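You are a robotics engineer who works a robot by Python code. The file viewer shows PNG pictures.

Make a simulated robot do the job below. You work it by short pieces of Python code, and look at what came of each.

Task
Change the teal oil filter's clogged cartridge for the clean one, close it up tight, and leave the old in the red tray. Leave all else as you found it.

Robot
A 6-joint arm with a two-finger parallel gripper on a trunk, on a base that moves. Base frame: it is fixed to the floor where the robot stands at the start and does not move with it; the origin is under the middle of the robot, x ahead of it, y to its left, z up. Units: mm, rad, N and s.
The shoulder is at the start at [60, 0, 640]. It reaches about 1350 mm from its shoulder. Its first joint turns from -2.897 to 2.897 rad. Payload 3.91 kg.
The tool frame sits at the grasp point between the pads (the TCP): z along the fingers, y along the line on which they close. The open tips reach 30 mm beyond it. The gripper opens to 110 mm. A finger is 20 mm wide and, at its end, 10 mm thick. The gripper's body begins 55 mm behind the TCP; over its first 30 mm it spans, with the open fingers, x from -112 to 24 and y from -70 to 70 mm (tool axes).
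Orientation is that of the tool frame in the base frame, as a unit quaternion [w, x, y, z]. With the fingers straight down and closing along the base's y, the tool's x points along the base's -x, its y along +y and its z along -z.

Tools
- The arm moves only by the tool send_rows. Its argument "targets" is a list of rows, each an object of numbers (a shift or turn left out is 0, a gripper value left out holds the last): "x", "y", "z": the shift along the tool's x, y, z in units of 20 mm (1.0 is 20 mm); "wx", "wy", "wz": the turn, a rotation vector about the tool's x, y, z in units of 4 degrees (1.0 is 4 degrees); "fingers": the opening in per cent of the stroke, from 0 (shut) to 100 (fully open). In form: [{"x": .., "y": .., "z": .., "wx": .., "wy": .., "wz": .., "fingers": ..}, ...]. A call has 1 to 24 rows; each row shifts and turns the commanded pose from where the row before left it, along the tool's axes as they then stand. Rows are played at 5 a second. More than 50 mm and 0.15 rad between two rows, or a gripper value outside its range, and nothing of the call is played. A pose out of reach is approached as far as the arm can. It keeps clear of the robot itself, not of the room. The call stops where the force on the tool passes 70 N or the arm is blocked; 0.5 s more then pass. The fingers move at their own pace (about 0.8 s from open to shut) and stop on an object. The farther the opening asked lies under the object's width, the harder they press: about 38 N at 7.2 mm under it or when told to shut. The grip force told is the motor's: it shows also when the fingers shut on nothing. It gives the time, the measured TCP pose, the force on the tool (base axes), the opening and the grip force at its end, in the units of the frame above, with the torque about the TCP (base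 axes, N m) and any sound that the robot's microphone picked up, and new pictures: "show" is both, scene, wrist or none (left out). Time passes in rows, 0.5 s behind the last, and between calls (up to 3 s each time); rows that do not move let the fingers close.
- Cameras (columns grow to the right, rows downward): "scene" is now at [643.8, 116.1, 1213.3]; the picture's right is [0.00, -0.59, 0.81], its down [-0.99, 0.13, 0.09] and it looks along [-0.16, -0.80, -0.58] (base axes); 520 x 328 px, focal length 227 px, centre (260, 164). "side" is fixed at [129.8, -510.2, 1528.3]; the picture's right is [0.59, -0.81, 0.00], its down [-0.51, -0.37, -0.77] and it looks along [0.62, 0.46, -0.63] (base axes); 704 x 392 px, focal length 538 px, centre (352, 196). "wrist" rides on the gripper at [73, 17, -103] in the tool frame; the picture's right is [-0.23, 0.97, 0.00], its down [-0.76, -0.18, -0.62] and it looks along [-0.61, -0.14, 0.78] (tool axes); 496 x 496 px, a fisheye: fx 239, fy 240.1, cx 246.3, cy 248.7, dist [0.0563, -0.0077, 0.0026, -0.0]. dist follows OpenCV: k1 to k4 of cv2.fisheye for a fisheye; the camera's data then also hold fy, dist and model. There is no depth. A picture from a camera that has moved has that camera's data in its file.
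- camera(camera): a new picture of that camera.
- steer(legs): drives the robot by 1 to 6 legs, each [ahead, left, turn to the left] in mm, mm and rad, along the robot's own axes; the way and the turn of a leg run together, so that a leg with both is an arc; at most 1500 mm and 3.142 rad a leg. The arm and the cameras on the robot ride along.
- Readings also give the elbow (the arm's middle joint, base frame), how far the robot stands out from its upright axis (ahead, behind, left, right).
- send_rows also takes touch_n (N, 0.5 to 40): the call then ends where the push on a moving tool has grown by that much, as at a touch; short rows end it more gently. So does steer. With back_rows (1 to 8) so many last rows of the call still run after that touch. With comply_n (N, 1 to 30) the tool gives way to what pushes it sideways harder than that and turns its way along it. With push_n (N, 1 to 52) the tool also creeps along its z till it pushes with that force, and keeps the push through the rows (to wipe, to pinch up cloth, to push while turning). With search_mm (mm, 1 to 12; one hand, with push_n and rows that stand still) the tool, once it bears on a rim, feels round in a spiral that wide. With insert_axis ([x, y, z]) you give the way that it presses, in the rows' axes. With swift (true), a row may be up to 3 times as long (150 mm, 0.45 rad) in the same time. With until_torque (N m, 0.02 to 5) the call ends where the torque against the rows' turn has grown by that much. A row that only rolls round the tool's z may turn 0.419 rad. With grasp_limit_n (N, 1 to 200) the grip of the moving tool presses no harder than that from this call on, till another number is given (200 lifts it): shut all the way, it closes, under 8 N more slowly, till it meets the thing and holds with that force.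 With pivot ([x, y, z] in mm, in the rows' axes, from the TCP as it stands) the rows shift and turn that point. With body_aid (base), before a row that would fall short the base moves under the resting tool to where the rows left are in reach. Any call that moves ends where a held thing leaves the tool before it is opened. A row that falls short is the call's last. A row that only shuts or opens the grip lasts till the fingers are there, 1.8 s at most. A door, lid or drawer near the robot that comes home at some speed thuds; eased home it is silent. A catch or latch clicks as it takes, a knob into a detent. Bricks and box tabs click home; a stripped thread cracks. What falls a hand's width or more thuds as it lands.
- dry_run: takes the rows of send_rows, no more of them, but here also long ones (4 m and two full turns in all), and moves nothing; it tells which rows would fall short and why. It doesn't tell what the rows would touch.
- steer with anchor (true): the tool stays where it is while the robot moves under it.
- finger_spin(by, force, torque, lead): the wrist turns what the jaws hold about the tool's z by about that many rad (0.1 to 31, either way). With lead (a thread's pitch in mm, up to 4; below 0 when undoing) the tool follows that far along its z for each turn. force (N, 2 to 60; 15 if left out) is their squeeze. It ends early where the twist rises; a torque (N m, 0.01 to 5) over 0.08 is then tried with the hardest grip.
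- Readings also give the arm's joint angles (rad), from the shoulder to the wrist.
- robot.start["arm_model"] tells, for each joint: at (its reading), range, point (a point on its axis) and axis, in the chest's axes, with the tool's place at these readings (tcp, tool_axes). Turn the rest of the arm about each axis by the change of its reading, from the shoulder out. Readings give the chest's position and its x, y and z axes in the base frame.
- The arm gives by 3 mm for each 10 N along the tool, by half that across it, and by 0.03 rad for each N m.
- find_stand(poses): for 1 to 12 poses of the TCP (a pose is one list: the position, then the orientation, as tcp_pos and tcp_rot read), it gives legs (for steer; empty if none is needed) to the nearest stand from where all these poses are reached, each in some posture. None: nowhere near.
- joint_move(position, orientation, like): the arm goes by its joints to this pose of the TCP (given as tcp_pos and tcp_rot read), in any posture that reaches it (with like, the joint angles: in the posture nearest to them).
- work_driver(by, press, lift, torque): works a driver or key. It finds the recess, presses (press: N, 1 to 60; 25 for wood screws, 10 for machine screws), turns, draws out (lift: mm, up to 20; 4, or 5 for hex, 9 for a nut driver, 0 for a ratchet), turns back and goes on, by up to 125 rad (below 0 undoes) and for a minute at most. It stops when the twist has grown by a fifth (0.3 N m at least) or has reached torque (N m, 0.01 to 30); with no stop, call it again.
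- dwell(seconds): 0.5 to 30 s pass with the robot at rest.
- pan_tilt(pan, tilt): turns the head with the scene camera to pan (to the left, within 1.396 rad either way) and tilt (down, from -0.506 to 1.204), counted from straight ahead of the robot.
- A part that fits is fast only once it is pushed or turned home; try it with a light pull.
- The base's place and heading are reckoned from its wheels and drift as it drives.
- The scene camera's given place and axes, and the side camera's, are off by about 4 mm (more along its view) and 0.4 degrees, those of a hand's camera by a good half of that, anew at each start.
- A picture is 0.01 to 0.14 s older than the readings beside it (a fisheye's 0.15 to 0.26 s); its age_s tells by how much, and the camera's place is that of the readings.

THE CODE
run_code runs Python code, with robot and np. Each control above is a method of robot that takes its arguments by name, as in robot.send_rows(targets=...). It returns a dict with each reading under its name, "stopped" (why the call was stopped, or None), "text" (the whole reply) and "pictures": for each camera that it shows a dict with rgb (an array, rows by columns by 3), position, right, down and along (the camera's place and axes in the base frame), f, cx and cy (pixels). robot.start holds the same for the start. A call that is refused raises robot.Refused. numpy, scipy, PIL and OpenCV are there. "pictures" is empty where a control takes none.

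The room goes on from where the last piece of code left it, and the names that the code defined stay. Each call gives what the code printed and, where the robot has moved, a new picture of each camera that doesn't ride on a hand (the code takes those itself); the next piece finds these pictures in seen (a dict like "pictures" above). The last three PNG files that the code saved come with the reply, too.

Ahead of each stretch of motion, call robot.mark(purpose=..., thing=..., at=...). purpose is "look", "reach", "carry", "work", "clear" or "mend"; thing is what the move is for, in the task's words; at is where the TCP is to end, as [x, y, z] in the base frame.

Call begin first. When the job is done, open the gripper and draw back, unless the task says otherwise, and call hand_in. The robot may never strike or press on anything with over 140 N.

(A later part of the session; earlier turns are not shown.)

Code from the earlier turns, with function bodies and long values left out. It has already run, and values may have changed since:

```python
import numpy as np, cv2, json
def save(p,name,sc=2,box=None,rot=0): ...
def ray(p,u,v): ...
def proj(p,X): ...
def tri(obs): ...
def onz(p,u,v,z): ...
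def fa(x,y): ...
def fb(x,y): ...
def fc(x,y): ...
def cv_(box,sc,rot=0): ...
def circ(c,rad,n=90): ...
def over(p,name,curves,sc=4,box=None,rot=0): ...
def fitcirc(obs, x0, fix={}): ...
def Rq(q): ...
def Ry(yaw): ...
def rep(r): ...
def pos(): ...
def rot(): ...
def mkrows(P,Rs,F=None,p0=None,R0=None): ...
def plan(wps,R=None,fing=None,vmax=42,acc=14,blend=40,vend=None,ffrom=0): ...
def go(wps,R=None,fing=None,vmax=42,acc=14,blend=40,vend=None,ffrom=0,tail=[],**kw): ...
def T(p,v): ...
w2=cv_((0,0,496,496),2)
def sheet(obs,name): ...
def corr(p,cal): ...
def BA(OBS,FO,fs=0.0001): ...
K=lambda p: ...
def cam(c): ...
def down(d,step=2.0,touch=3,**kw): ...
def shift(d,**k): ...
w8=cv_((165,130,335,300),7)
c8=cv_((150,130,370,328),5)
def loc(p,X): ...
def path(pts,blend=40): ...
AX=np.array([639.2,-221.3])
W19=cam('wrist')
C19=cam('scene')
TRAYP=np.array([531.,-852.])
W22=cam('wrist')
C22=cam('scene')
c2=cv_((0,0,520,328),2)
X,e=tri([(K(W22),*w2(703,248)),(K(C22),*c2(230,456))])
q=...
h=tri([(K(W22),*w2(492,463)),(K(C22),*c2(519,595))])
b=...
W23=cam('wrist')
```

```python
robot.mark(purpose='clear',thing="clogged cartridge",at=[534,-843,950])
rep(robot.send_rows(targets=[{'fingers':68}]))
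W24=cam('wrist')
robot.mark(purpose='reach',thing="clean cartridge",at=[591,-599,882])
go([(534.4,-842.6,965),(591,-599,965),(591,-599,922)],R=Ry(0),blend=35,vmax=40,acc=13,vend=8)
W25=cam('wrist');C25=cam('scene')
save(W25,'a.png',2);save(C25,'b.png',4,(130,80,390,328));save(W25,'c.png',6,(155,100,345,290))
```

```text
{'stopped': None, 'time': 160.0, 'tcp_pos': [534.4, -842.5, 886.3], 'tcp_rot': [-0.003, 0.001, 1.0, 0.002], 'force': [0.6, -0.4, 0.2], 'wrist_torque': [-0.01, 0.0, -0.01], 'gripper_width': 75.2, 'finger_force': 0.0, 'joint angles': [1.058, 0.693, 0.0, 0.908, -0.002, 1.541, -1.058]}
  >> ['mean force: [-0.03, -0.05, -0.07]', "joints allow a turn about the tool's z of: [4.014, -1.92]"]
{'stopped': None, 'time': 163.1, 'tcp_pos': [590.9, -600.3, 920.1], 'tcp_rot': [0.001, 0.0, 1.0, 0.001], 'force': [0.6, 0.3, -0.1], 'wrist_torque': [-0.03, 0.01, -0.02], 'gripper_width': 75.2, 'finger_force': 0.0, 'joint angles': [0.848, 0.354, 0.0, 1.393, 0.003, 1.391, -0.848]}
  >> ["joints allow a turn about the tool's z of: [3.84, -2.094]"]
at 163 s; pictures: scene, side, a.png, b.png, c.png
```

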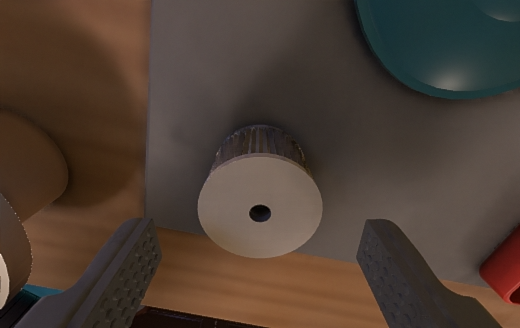

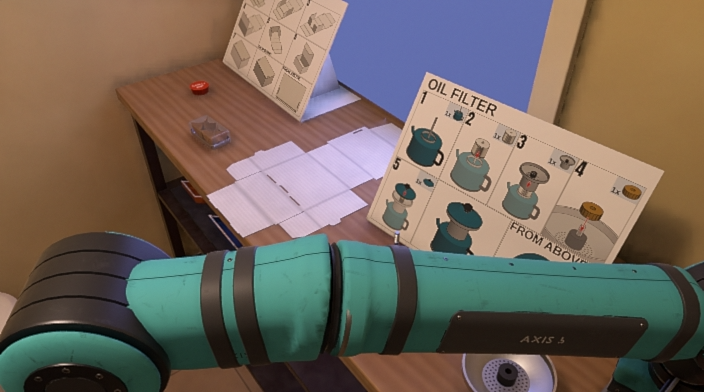

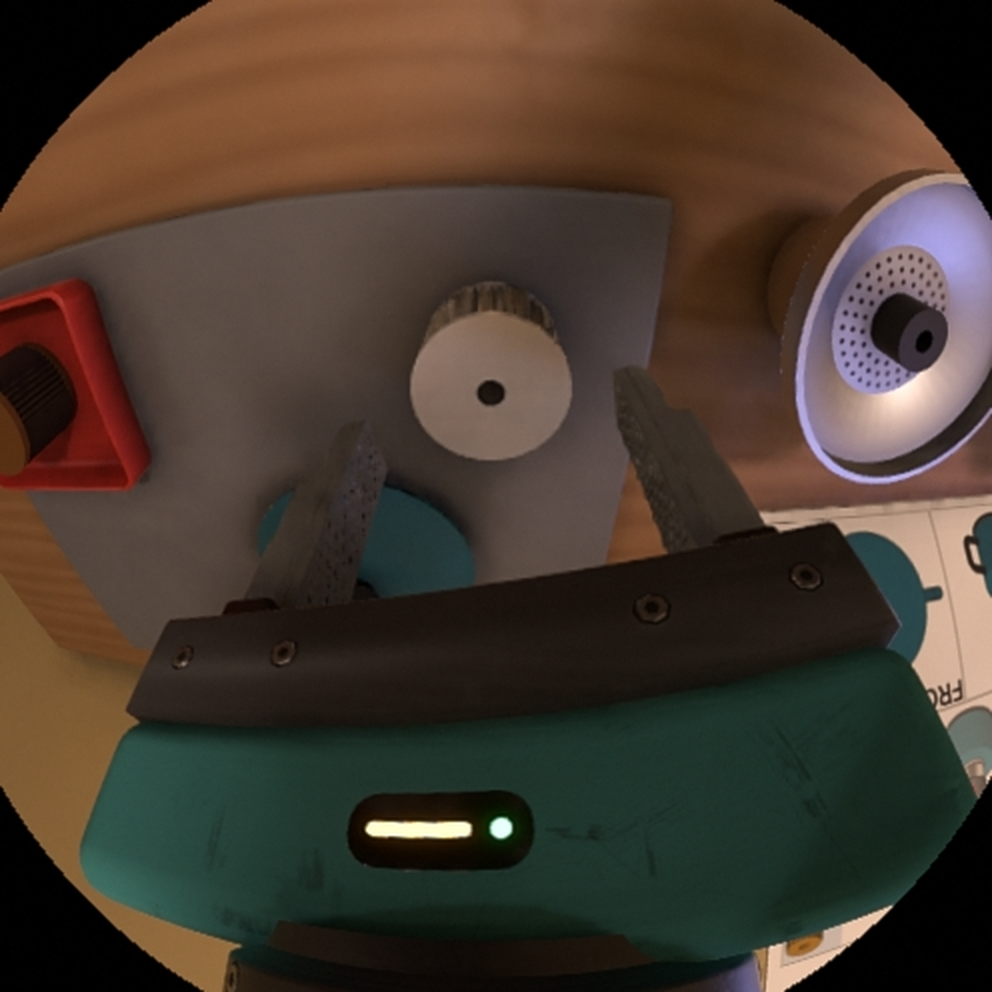

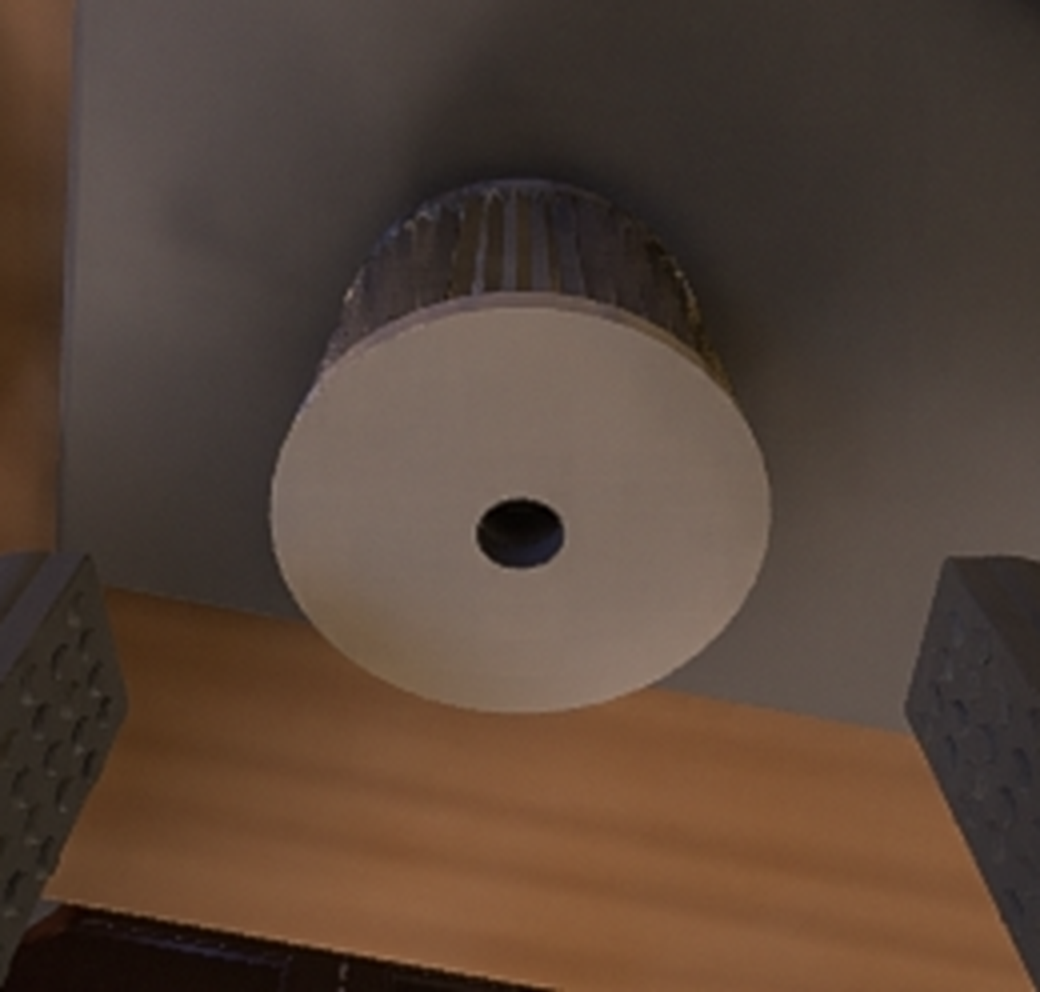

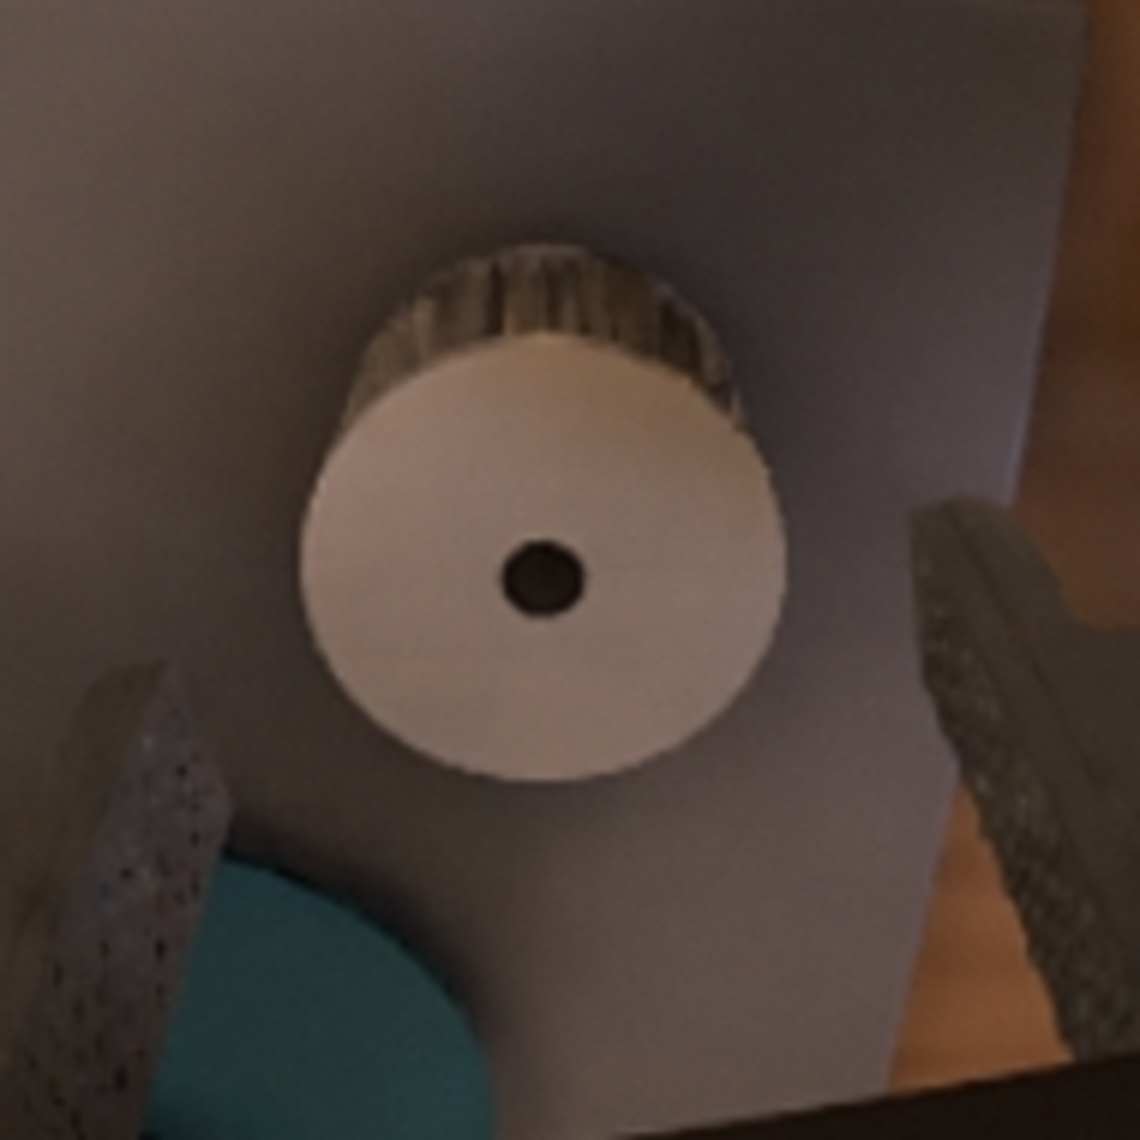

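```python
w25=cv_((155,100,345,290),6);c25b=cv_((130,80,390,328),4)
h,e=tri([(K(W25),*w25(543,578)),(K(C25),*c25b(520.5,533))]);print(h,e,loc(W25,h))
go([(h[0]-0.5,h[1],h[2]+6.5)],R=Ry(0),vmax=14,acc=7,vend=4)
rep(robot.send_rows(targets=[{'fingers':0}],grasp_limit_n=18))
W26=cam('wrist');C26=cam('scene')
robot.mark(purpose='carry',thing="clean cartridge",at=[*AX,952])
p=pos()
go([(p[0],p[1],1075),(*AX,1085),(*AX,1046)],R=Ry(0),blend=60,vmax=42,acc=10,vend=7)
W27=cam('wrist');C27=cam('scene');S27=cam('side')
save(S27,'c.png',8,(345,170,450,310))
over(K(C27),'b.png',[circ((*AX,909),32)],4,(130,40,390,328))
over(K(W27),'a.png',[circ((*AX,909),32)],6,(155,90,345,280))
```

```text
[ 590.8 -599.3  873.4] [array([0., 0.]), array([0.1, 0. ])] [ 0.2  0.9 46.7]
{'stopped': None, 'time': 164.6, 'tcp_pos': [590.7, -598.9, 881.2], 'tcp_rot': [0.0, 0.0, 1.0, -0.004], 'force': [0.0, 0.5, 0.4], 'wrist_torque': [0.0, 0.04, 0.02], 'gripper_width': 75.2, 'finger_force': 0.0, 'joint angles': [0.846, 0.361, 0.0, 1.457, -0.002, 1.314, -0.845]}
  >> ["joints allow a turn about the tool's z of: [3.84, -2.094]"]
{'stopped': None, 'time': 166.5, 'tcp_pos': [590.3, -598.7, 881.2], 'tcp_rot': [0.0, 0.0, 1.0, -0.001], 'force': [-0.4, 0.4, 1.3], 'wrist_torque': [0.04, 0.09, -0.03], 'gripper_width': 52.7, 'finger_force': 18.8, 'joint angles': [0.846, 0.363, 0.0, 1.456, 0.0, 1.319, -0.846]}
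  >> ['mean force: [-0.01, -0.28, 0.69]', "joints allow a turn about the tool's z of: [3.84, -2.094]"]
{'stopped': None, 'time': 170.6, 'tcp_pos': [638.4, -220.9, 1043.3], 'tcp_rot': [0.001, 0.0, 1.0, -0.001], 'force': [0.0, 0.5, -0.8], 'wrist_torque': [0.04, 0.0, 0.01], 'gripper_width': 52.7, 'finger_force': 18.4, 'joint angles': [0.365, 0.033, 0.0, 1.583, 0.0, 1.518, -0.363]}
  >> ["joints allow a turn about the tool's z of: [3.316, -2.618]"]
at 171 s; pictures: scene, side, c.png, b.png, a.png
```

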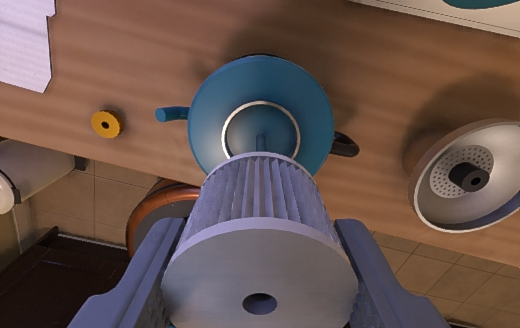

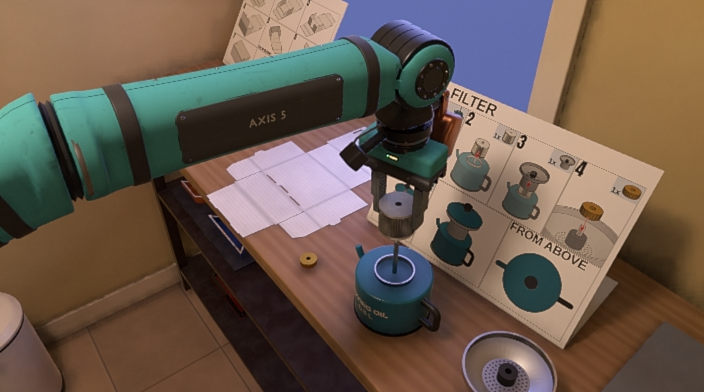

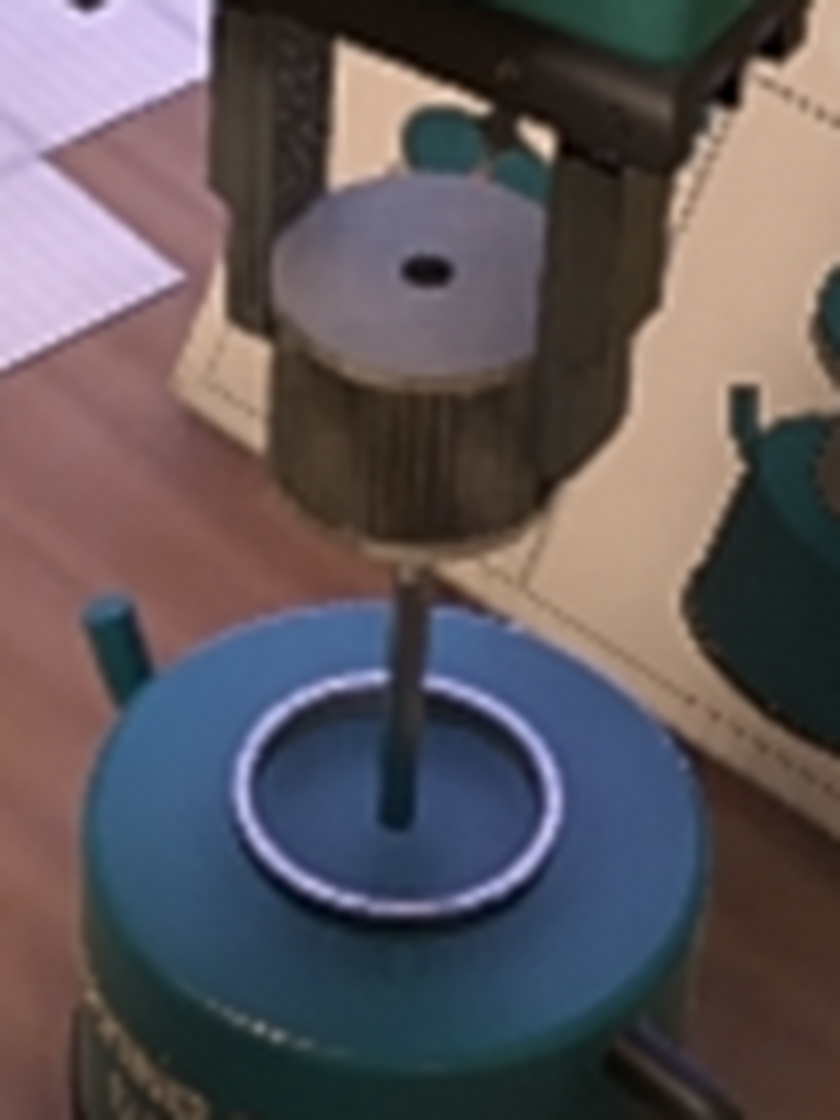

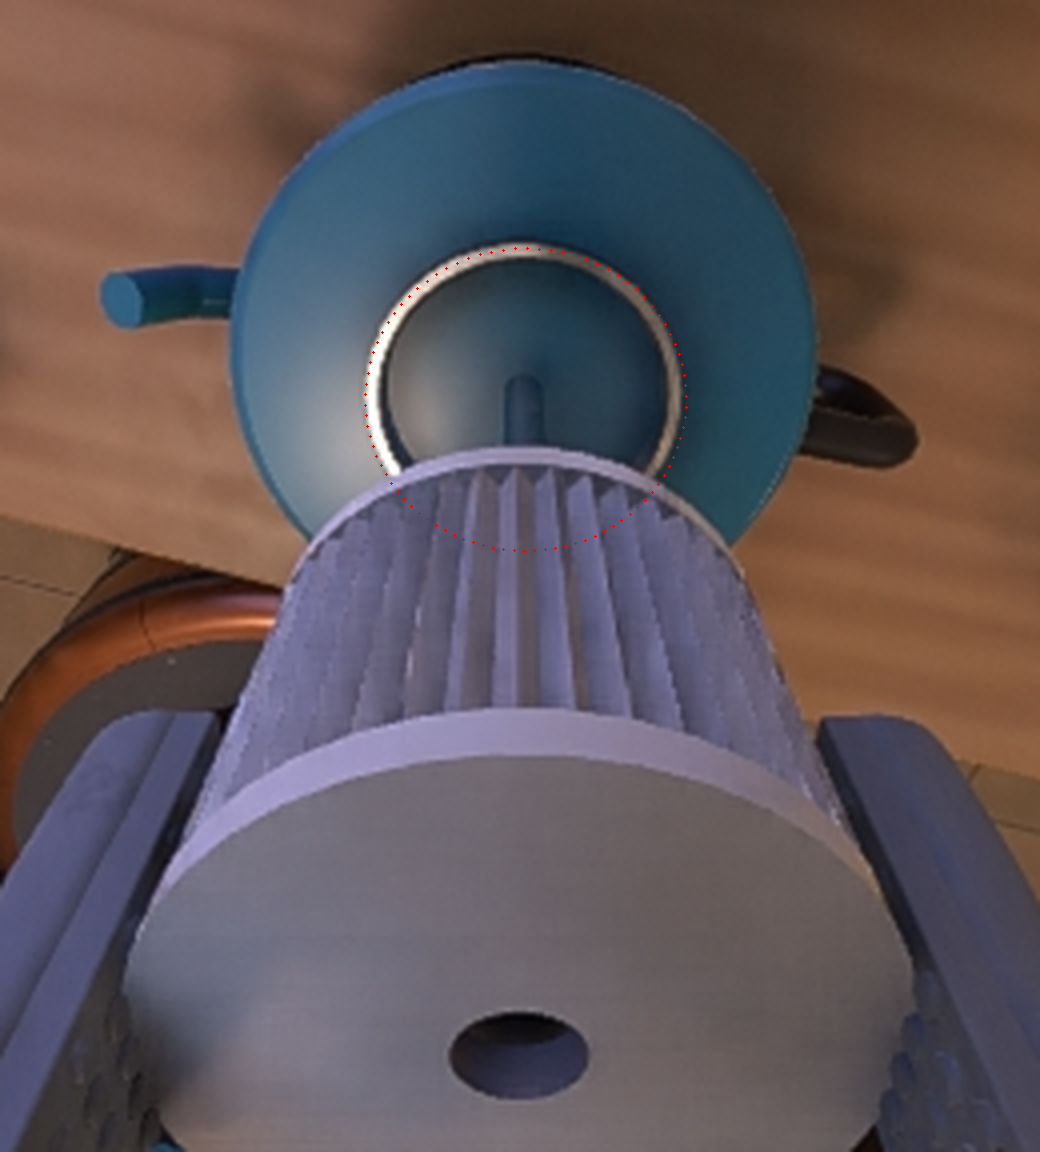

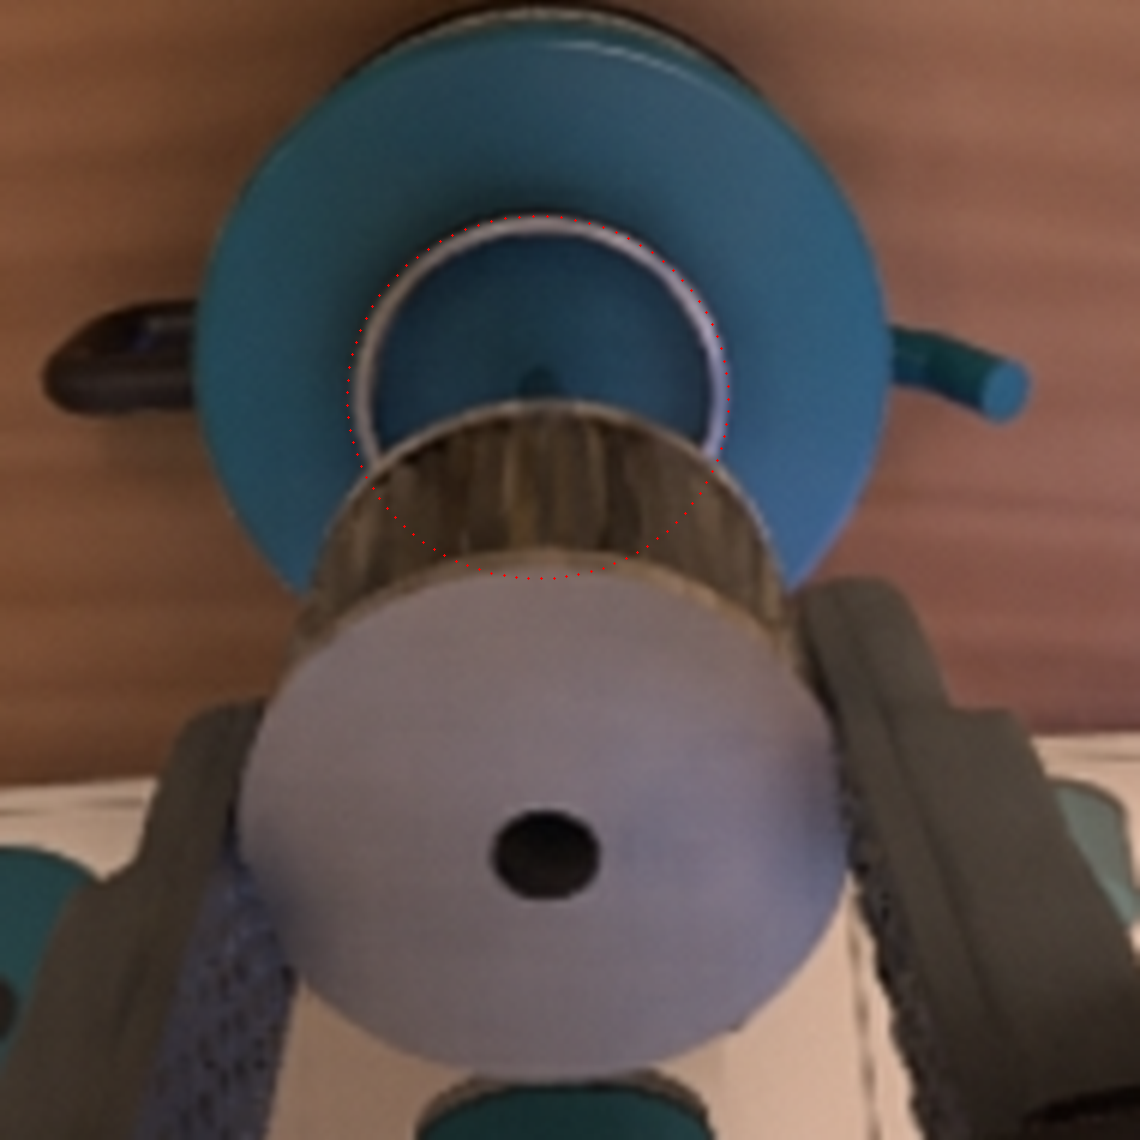

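```python
from scipy.ndimage import map_coordinates, gaussian_filter
def edgefit(cams,x0,fix={},span=3.0,sign=-1,mask=None,it=2,show=None):
    # refine a horizontal circle by radial edges; sign=-1: bright inside, dark outside
    x=np.array(x0,float)
    for _ in range(it):
        obs=[]
        for p,angs in cams:
            G=gaussian_filter(p['rgb'][...,0].astype(float),.6);uv=[]
            for a in np.radians(angs):
                d=np.array([np.cos(a),np.sin(a),0]);q0=proj(p,x[:3]+d*x[3]);n=proj(p,x[:3]+d*(x[3]+1))-q0;n/=np.linalg.norm(n)
                t=np.arange(-span,span+.01,.1);Q=q0+t[:,None]*n
                v=np.gradient(map_coordinates(G,[Q[:,1],Q[:,0]],order=3,mode='nearest'));v=np.abs(v) if sign==0 else v*sign
                i=np.argmax(v)
                if 0<i<len(t)-1: uv.append(tuple(Q[i]))
            obs.append((p,uv))
        x,e=fitcirc(obs,x,fix)
    return x,round(float(np.std(e)),2),len(e)
w27=cv_((155,90,345,280),6);c27=cv_((130,40,390,328),4)
print('hole',tri([(K(W27),*w27(546,855)),(K(C27),*c27(519,1055))]))
print('ring',edgefit([(K(W27),range(85,276,8)),(K(C27),range(-95,96,8))],[639.8,-221.2,908,31.7],span=2.5))
print('ring19',edgefit([(K(W19),range(95,266,8)),(K(C19),range(-85,86,8))],[639.8,-221.2,908,31.7],span=2.5))
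print('rod19',tri([(K(W19),*w25(545,757)),(K(C19),*c25b(516,888))]),tri([(K(W19),*w25(547,562)),(K(C19),*c25b(516,532))]))
print('bottom',edgefit([(K(W27),range(130,215,5)),(K(C27),range(-50,51,5))],[639.2,-221.2,994,27.5],{3:27.5},span=3))
print('top',edgefit([(K(W27),list(range(-60,61,6)))],[639.2,-221.2,1038,27.5],{2:1038},span=4,sign=0))
```

```text
hole (array([ 639.7, -219.5, 1039.3]), [array([-0.3,  0. ]), array([-0.5, -0.1])])
ring (array([ 639.6, -220.9,  906.1,   31.8]), 0.1, 48)
ring19 (array([ 639.9, -221.1,  906.7,   31.6]), 0.19, 44)
rod19 (array([ 639.2, -221.1,  984.6]), [array([ 0.1, -0. ]), array([0.1, 0. ])]) (array([ 639.6, -221.1,  943.9]), [array([ 0.2, -0. ]), array([0.3, 0. ])])
bottom (array([ 639.6, -219.6,  993.1,   27.5]), 0.17, 38)
top (array([ 643.4, -219.8, 1038. ,   26.7]), 0.64, 21)
at 171 s; pictures: none, as the robot has not moved
```

```python
rows=[shift([0,-1.2,-2])]+[shift([0,0,-3])]*5+[shift([0,0,-5])]*14+[shift([0,0,-3.5])]*4
rep(robot.send_rows(targets=rows,touch_n=6))
W28=cam('wrist');C28=cam('scene');S28=cam('side')
save(S28,'c.png',8,(345,200,450,340))
save(C28,'b.png',4,(130,40,390,328))
save(W28,'a.png',6,(155,110,345,300))
```

```text
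{'stopped': "stopped in row 24: the force on the tool changed by as much as was asked; the commanded pose now lies on the row's line, as far along as the tool got", 'time': 176.0, 'tcp_pos': [638.7, -222.7, 950.4], 'tcp_rot': [0.001, 0.0, 1.0, -0.001], 'force': [0.5, -1.3, 0.7], 'wrist_torque': [-0.02, 0.0, -0.01], 'gripper_width': 52.7, 'finger_force': 18.6, 'joint angles': [0.367, 0.042, 0.0, 1.745, 0.0, 1.347, -0.367]}
  >> ["joints allow a turn about the tool's z of: [3.316, -2.618]", "stopped in row 24: the force on the tool changed by as much as was asked; the commanded pose now lies on the row's line, as far along as the tool got"]
at 176 s; pictures: scene, side, c.png, b.png, a.png
```

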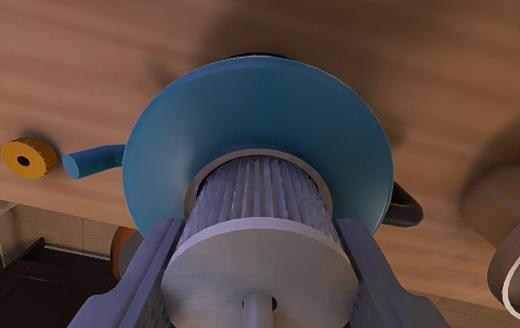

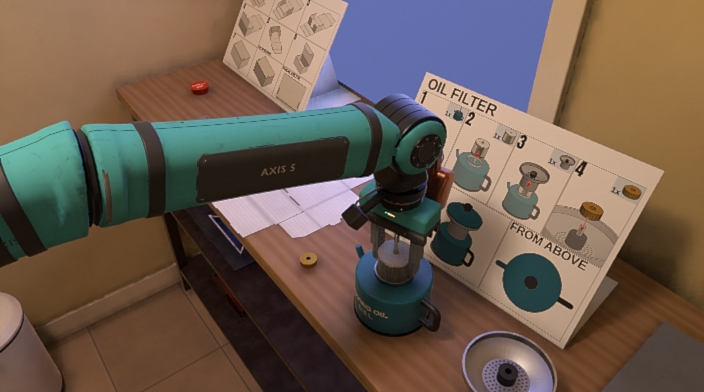

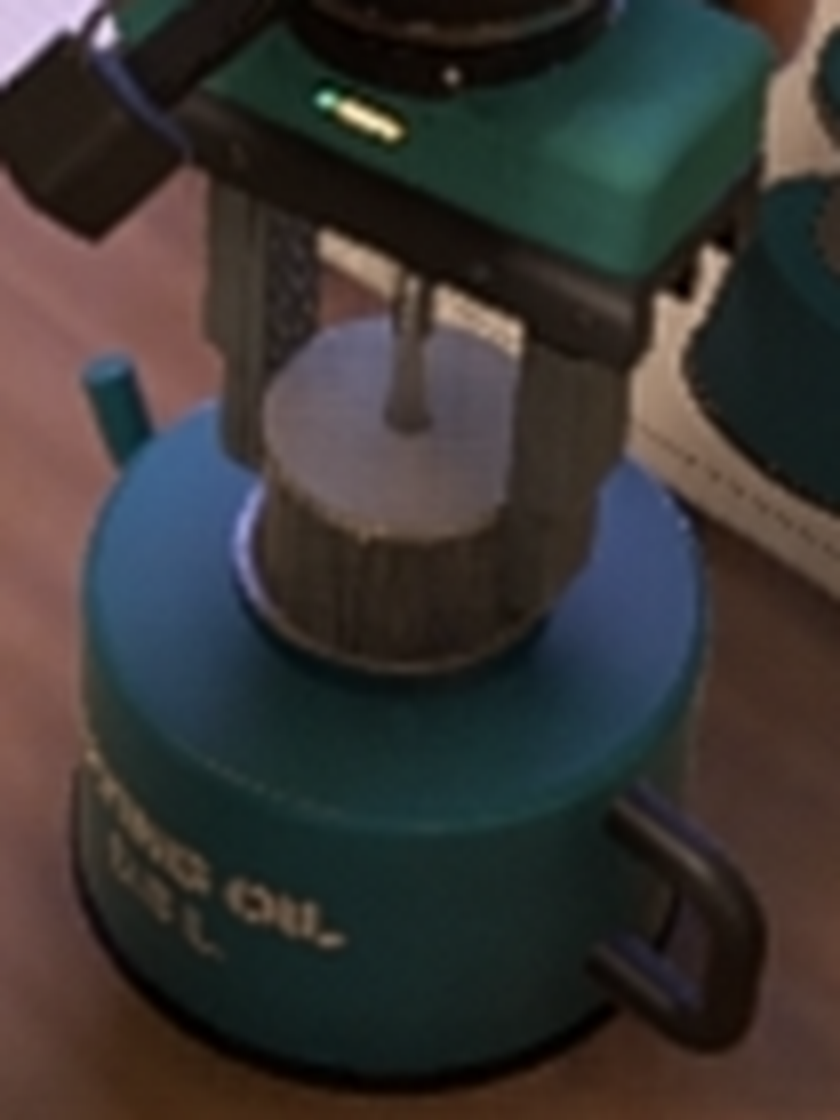

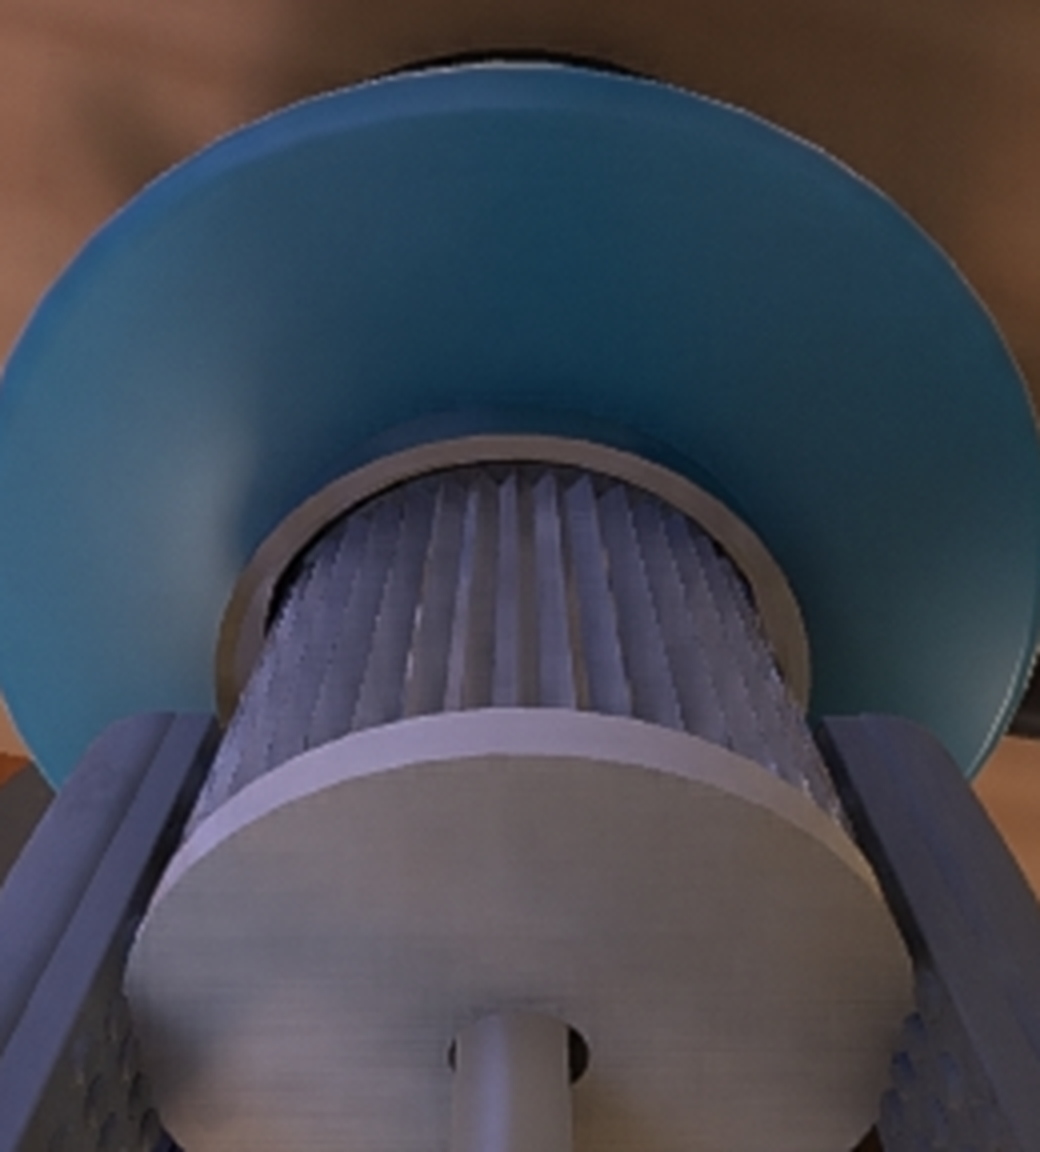

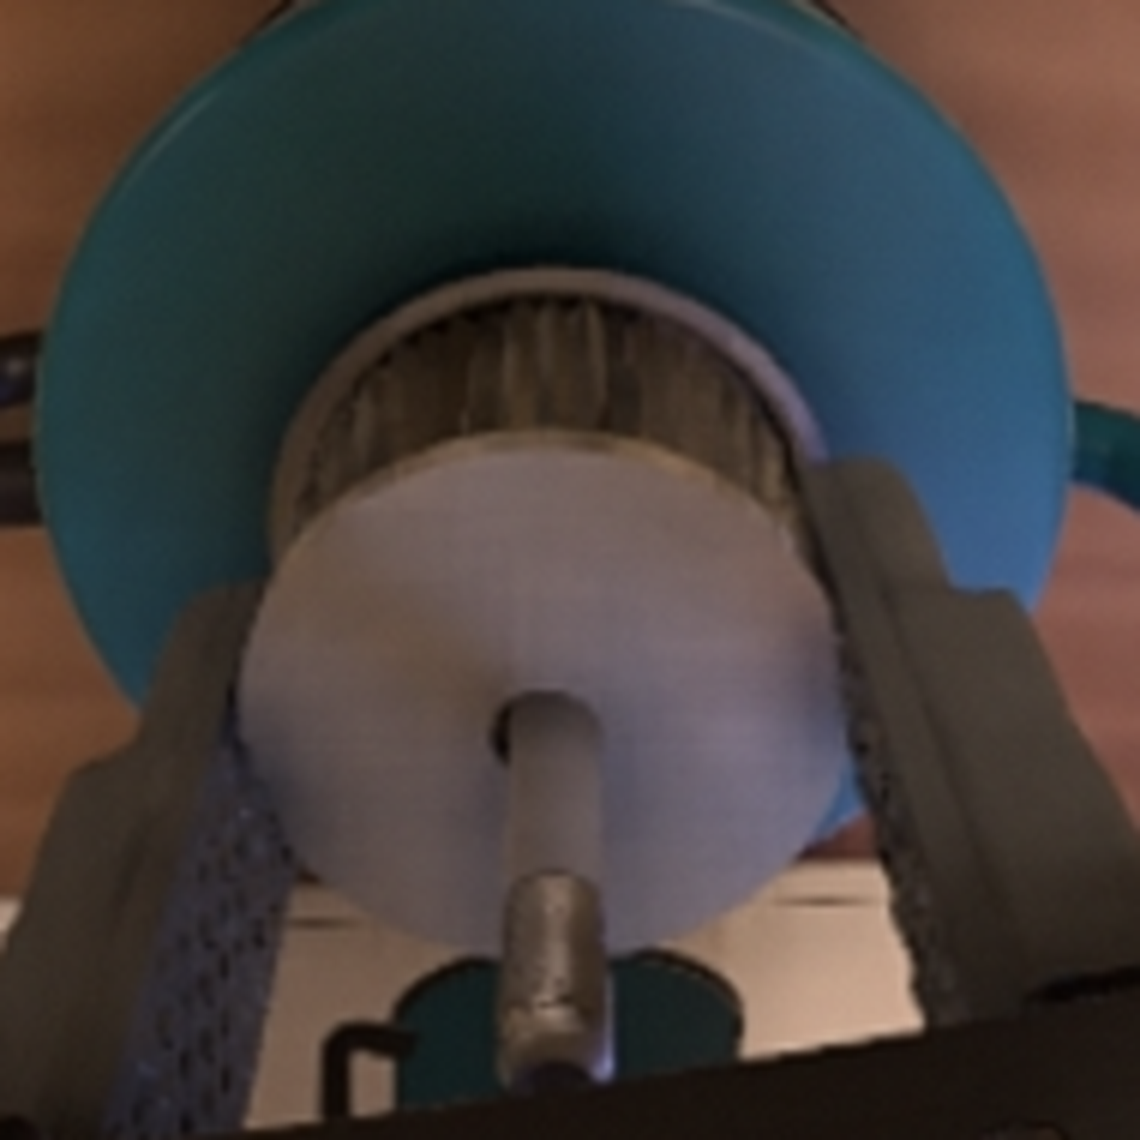

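```python
robot.mark(purpose='clear',thing="clean cartridge",at=[639,-222,1040])
rep(robot.send_rows(targets=[{'fingers':62}]))
W29=cam('wrist');C29=cam('scene')
robot.mark(purpose='reach',thing="oil filter's funnel housing",at=[590,-435.6,900])
p=pos()
go([(p[0],p[1],1065),(590,-435.6,1050),(590,-435.6,935)],R=Ry(0),fing=36,ffrom=6,blend=42,vmax=40,acc=13,vend=8)
W30=cam('wrist');C30=cam('scene');S30=cam('side')
save(C30,'b.png',5,(150,130,370,328))
save(W30,'a.png',7,(165,130,335,300))
save(W30,'c.png',2)
```

```text
{'stopped': None, 'time': 176.3, 'tcp_pos': [638.8, -223.7, 949.5], 'tcp_rot': [0.0, 0.0, 1.0, -0.001], 'force': [0.1, -0.7, 0.0], 'wrist_torque': [0.02, -0.01, -0.02], 'gripper_width': 68.8, 'finger_force': 0.0, 'joint angles': [0.368, 0.044, 0.0, 1.745, 0.0, 1.347, -0.368]}
  >> ['mean force: [0.06, -0.49, 1.12]', "joints allow a turn about the tool's z of: [3.316, -2.618]"]
{'stopped': None, 'time': 179.7, 'tcp_pos': [590.1, -434.6, 935.8], 'tcp_rot': [0.002, 0.0, 1.0, 0.001], 'force': [0.6, -0.7, -0.1], 'wrist_torque': [-0.02, 0.0, -0.02], 'gripper_width': 39.5, 'finger_force': 0.2, 'joint angles': [0.689, 0.154, 0.0, 1.637, 0.003, 1.346, -0.689]}
  >> ["joints allow a turn about the tool's z of: [3.665, -2.269]"]
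at 180 s; pictures: scene, side, b.png, a.png, c.png
```

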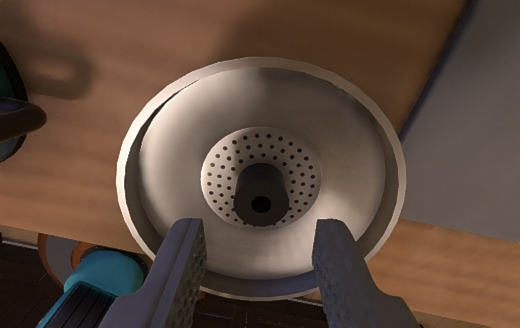

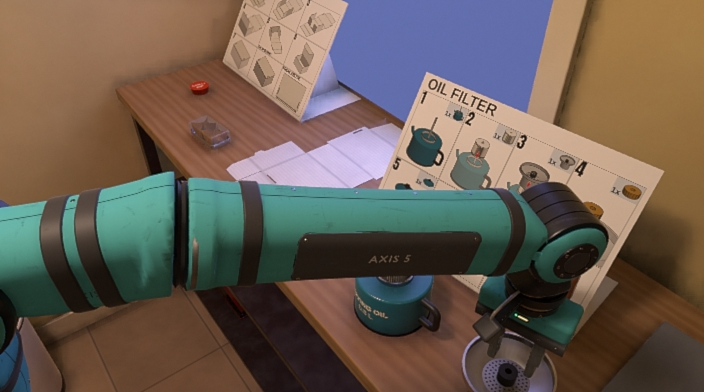

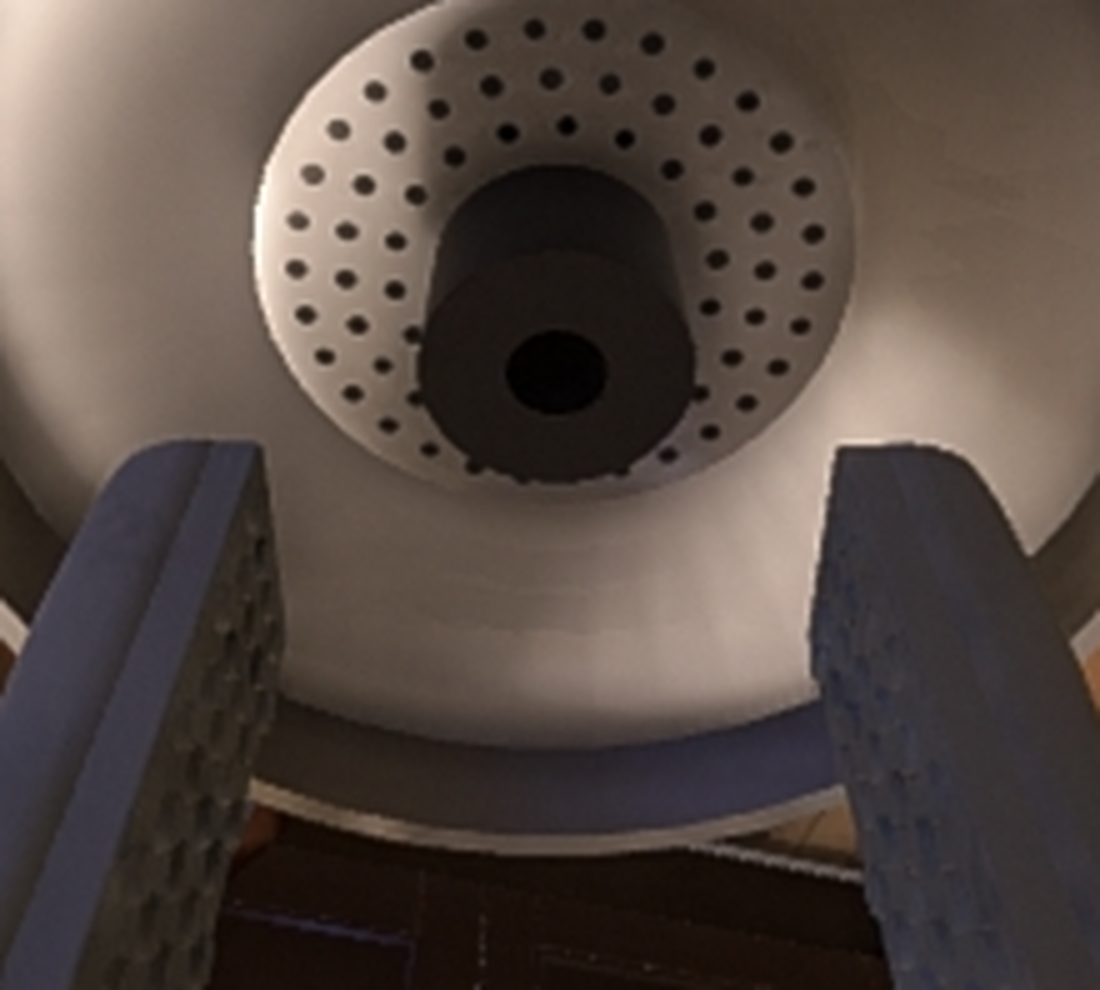

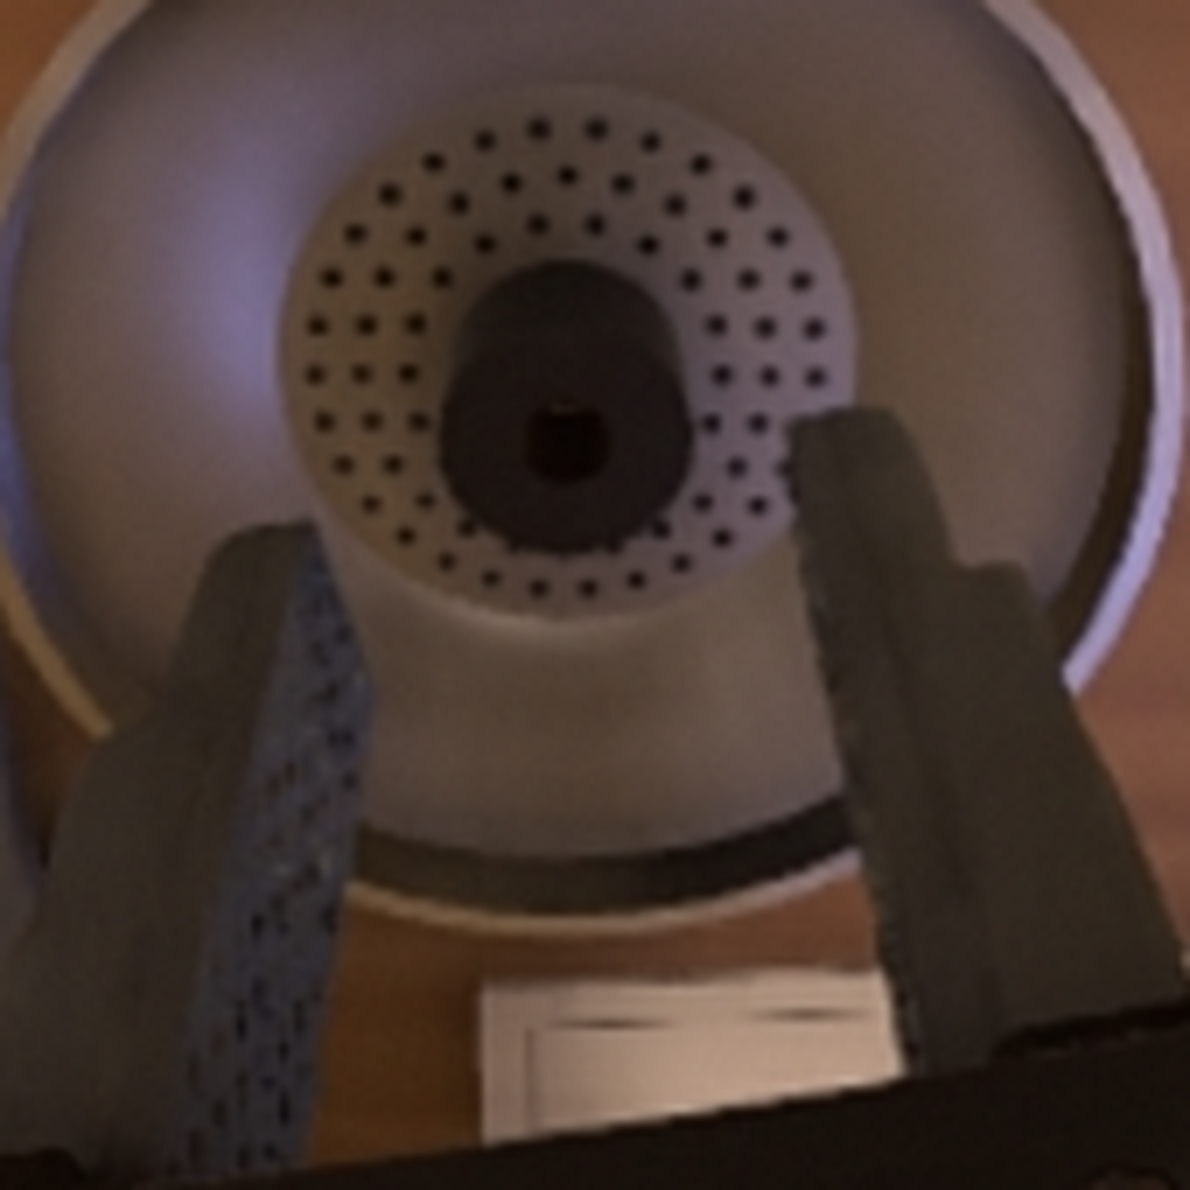

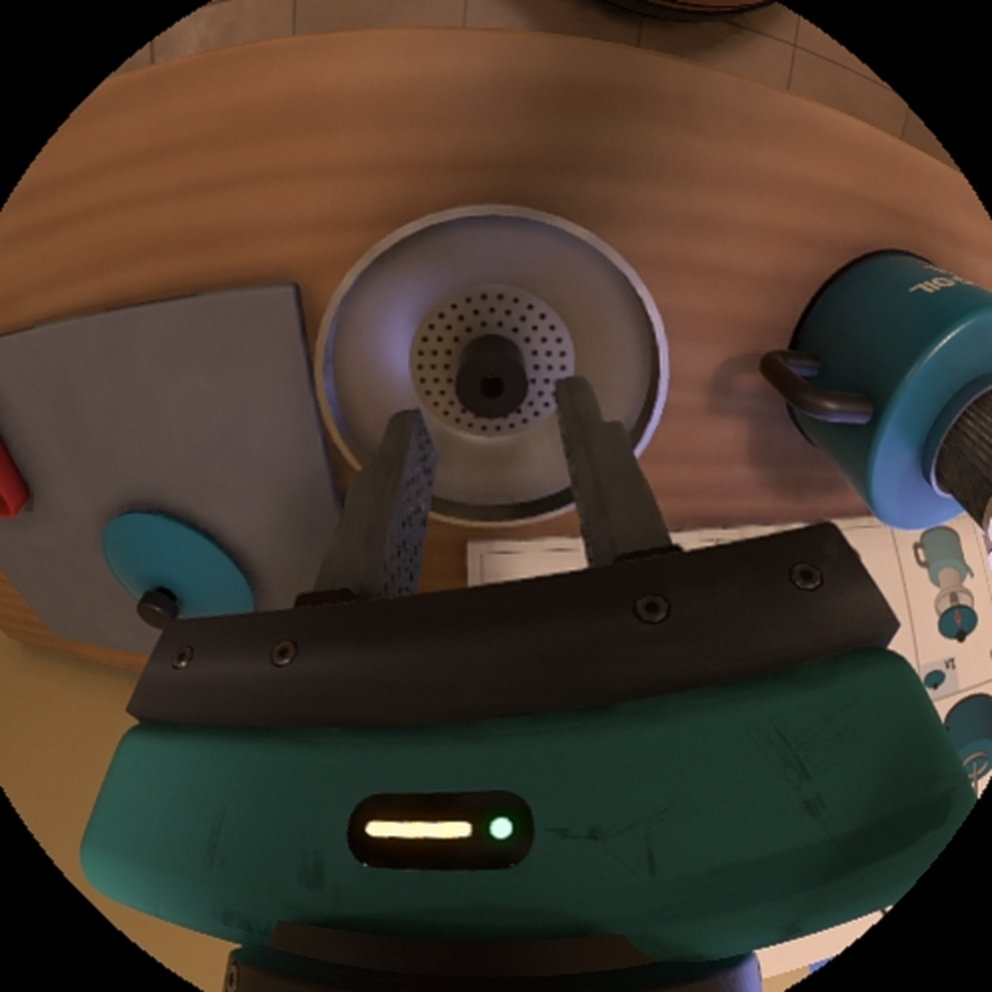

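```python
h,e=tri([(K(W30),*w8(566,444)),(K(C30),*c8(556,372))]);print(h,e,loc(W30,h))
go([(h[0]-0.6,h[1]-0.4,h[2]+14.5)],R=Ry(0),vmax=14,acc=7,vend=4)
rep(robot.send_rows(targets=[{'fingers':0}],grasp_limit_n=30))
robot.mark(purpose='carry',thing="oil filter's funnel housing",at=[*AX,982])
p=pos()
go([(p[0],p[1],1110),(638.8,-221.6,1120),(638.8,-221.6,1036)],R=Ry(0),blend=45,vmax=40,acc=10,vend=6)
W31=cam('wrist');C31=cam('scene');S31=cam('side')
save(C31,'b.png',5,(150,130,370,328))
save(W31,'a.png',7,(165,130,335,300))
save(S31,'c.png',8,(345,170,450,310))
```

```text
[ 591.2 -434.9  884.9] [array([-0.4,  0.1]), array([-0.6, -0.1])] [-0.9 -0.4 50.9]
{'stopped': None, 'time': 181.1, 'tcp_pos': [590.4, -435.1, 900.5], 'tcp_rot': [0.001, -0.001, 1.0, -0.002], 'force': [-0.5, 0.3, 0.8], 'wrist_torque': [0.05, 0.03, 0.02], 'gripper_width': 39.5, 'finger_force': 0.0, 'joint angles': [0.686, 0.162, 0.0, 1.693, -0.003, 1.276, -0.686]}
  >> ["joints allow a turn about the tool's z of: [3.665, -2.269]"]
{'stopped': None, 'time': 182.1, 'tcp_pos': [589.9, -434.2, 899.2], 'tcp_rot': [0.0, -0.001, 1.0, -0.001], 'force': [0.0, 0.4, 0.1], 'wrist_torque': [0.03, 0.0, 0.0], 'gripper_width': 24.9, 'finger_force': 29.5, 'joint angles': [0.686, 0.166, 0.0, 1.691, -0.002, 1.279, -0.686]}
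  >> ['mean force: [-0.22, -0.21, -0.02]', "joints allow a turn about the tool's z of: [3.665, -2.269]"]
{'stopped': None, 'time': 185.9, 'tcp_pos': [641.2, -220.9, 1035.5], 'tcp_rot': [0.0, -0.001, 1.0, -0.001], 'force': [0.3, -0.4, -3.1], 'wrist_torque': [0.02, 0.0, 0.01], 'gripper_width': 24.8, 'finger_force': 30.0, 'joint angles': [0.363, 0.035, 0.0, 1.599, -0.003, 1.504, -0.363]}
  >> ["joints allow a turn about the tool's z of: [3.316, -2.618]"]
at 186 s; pictures: scene, side, b.png, a.png, c.png
```

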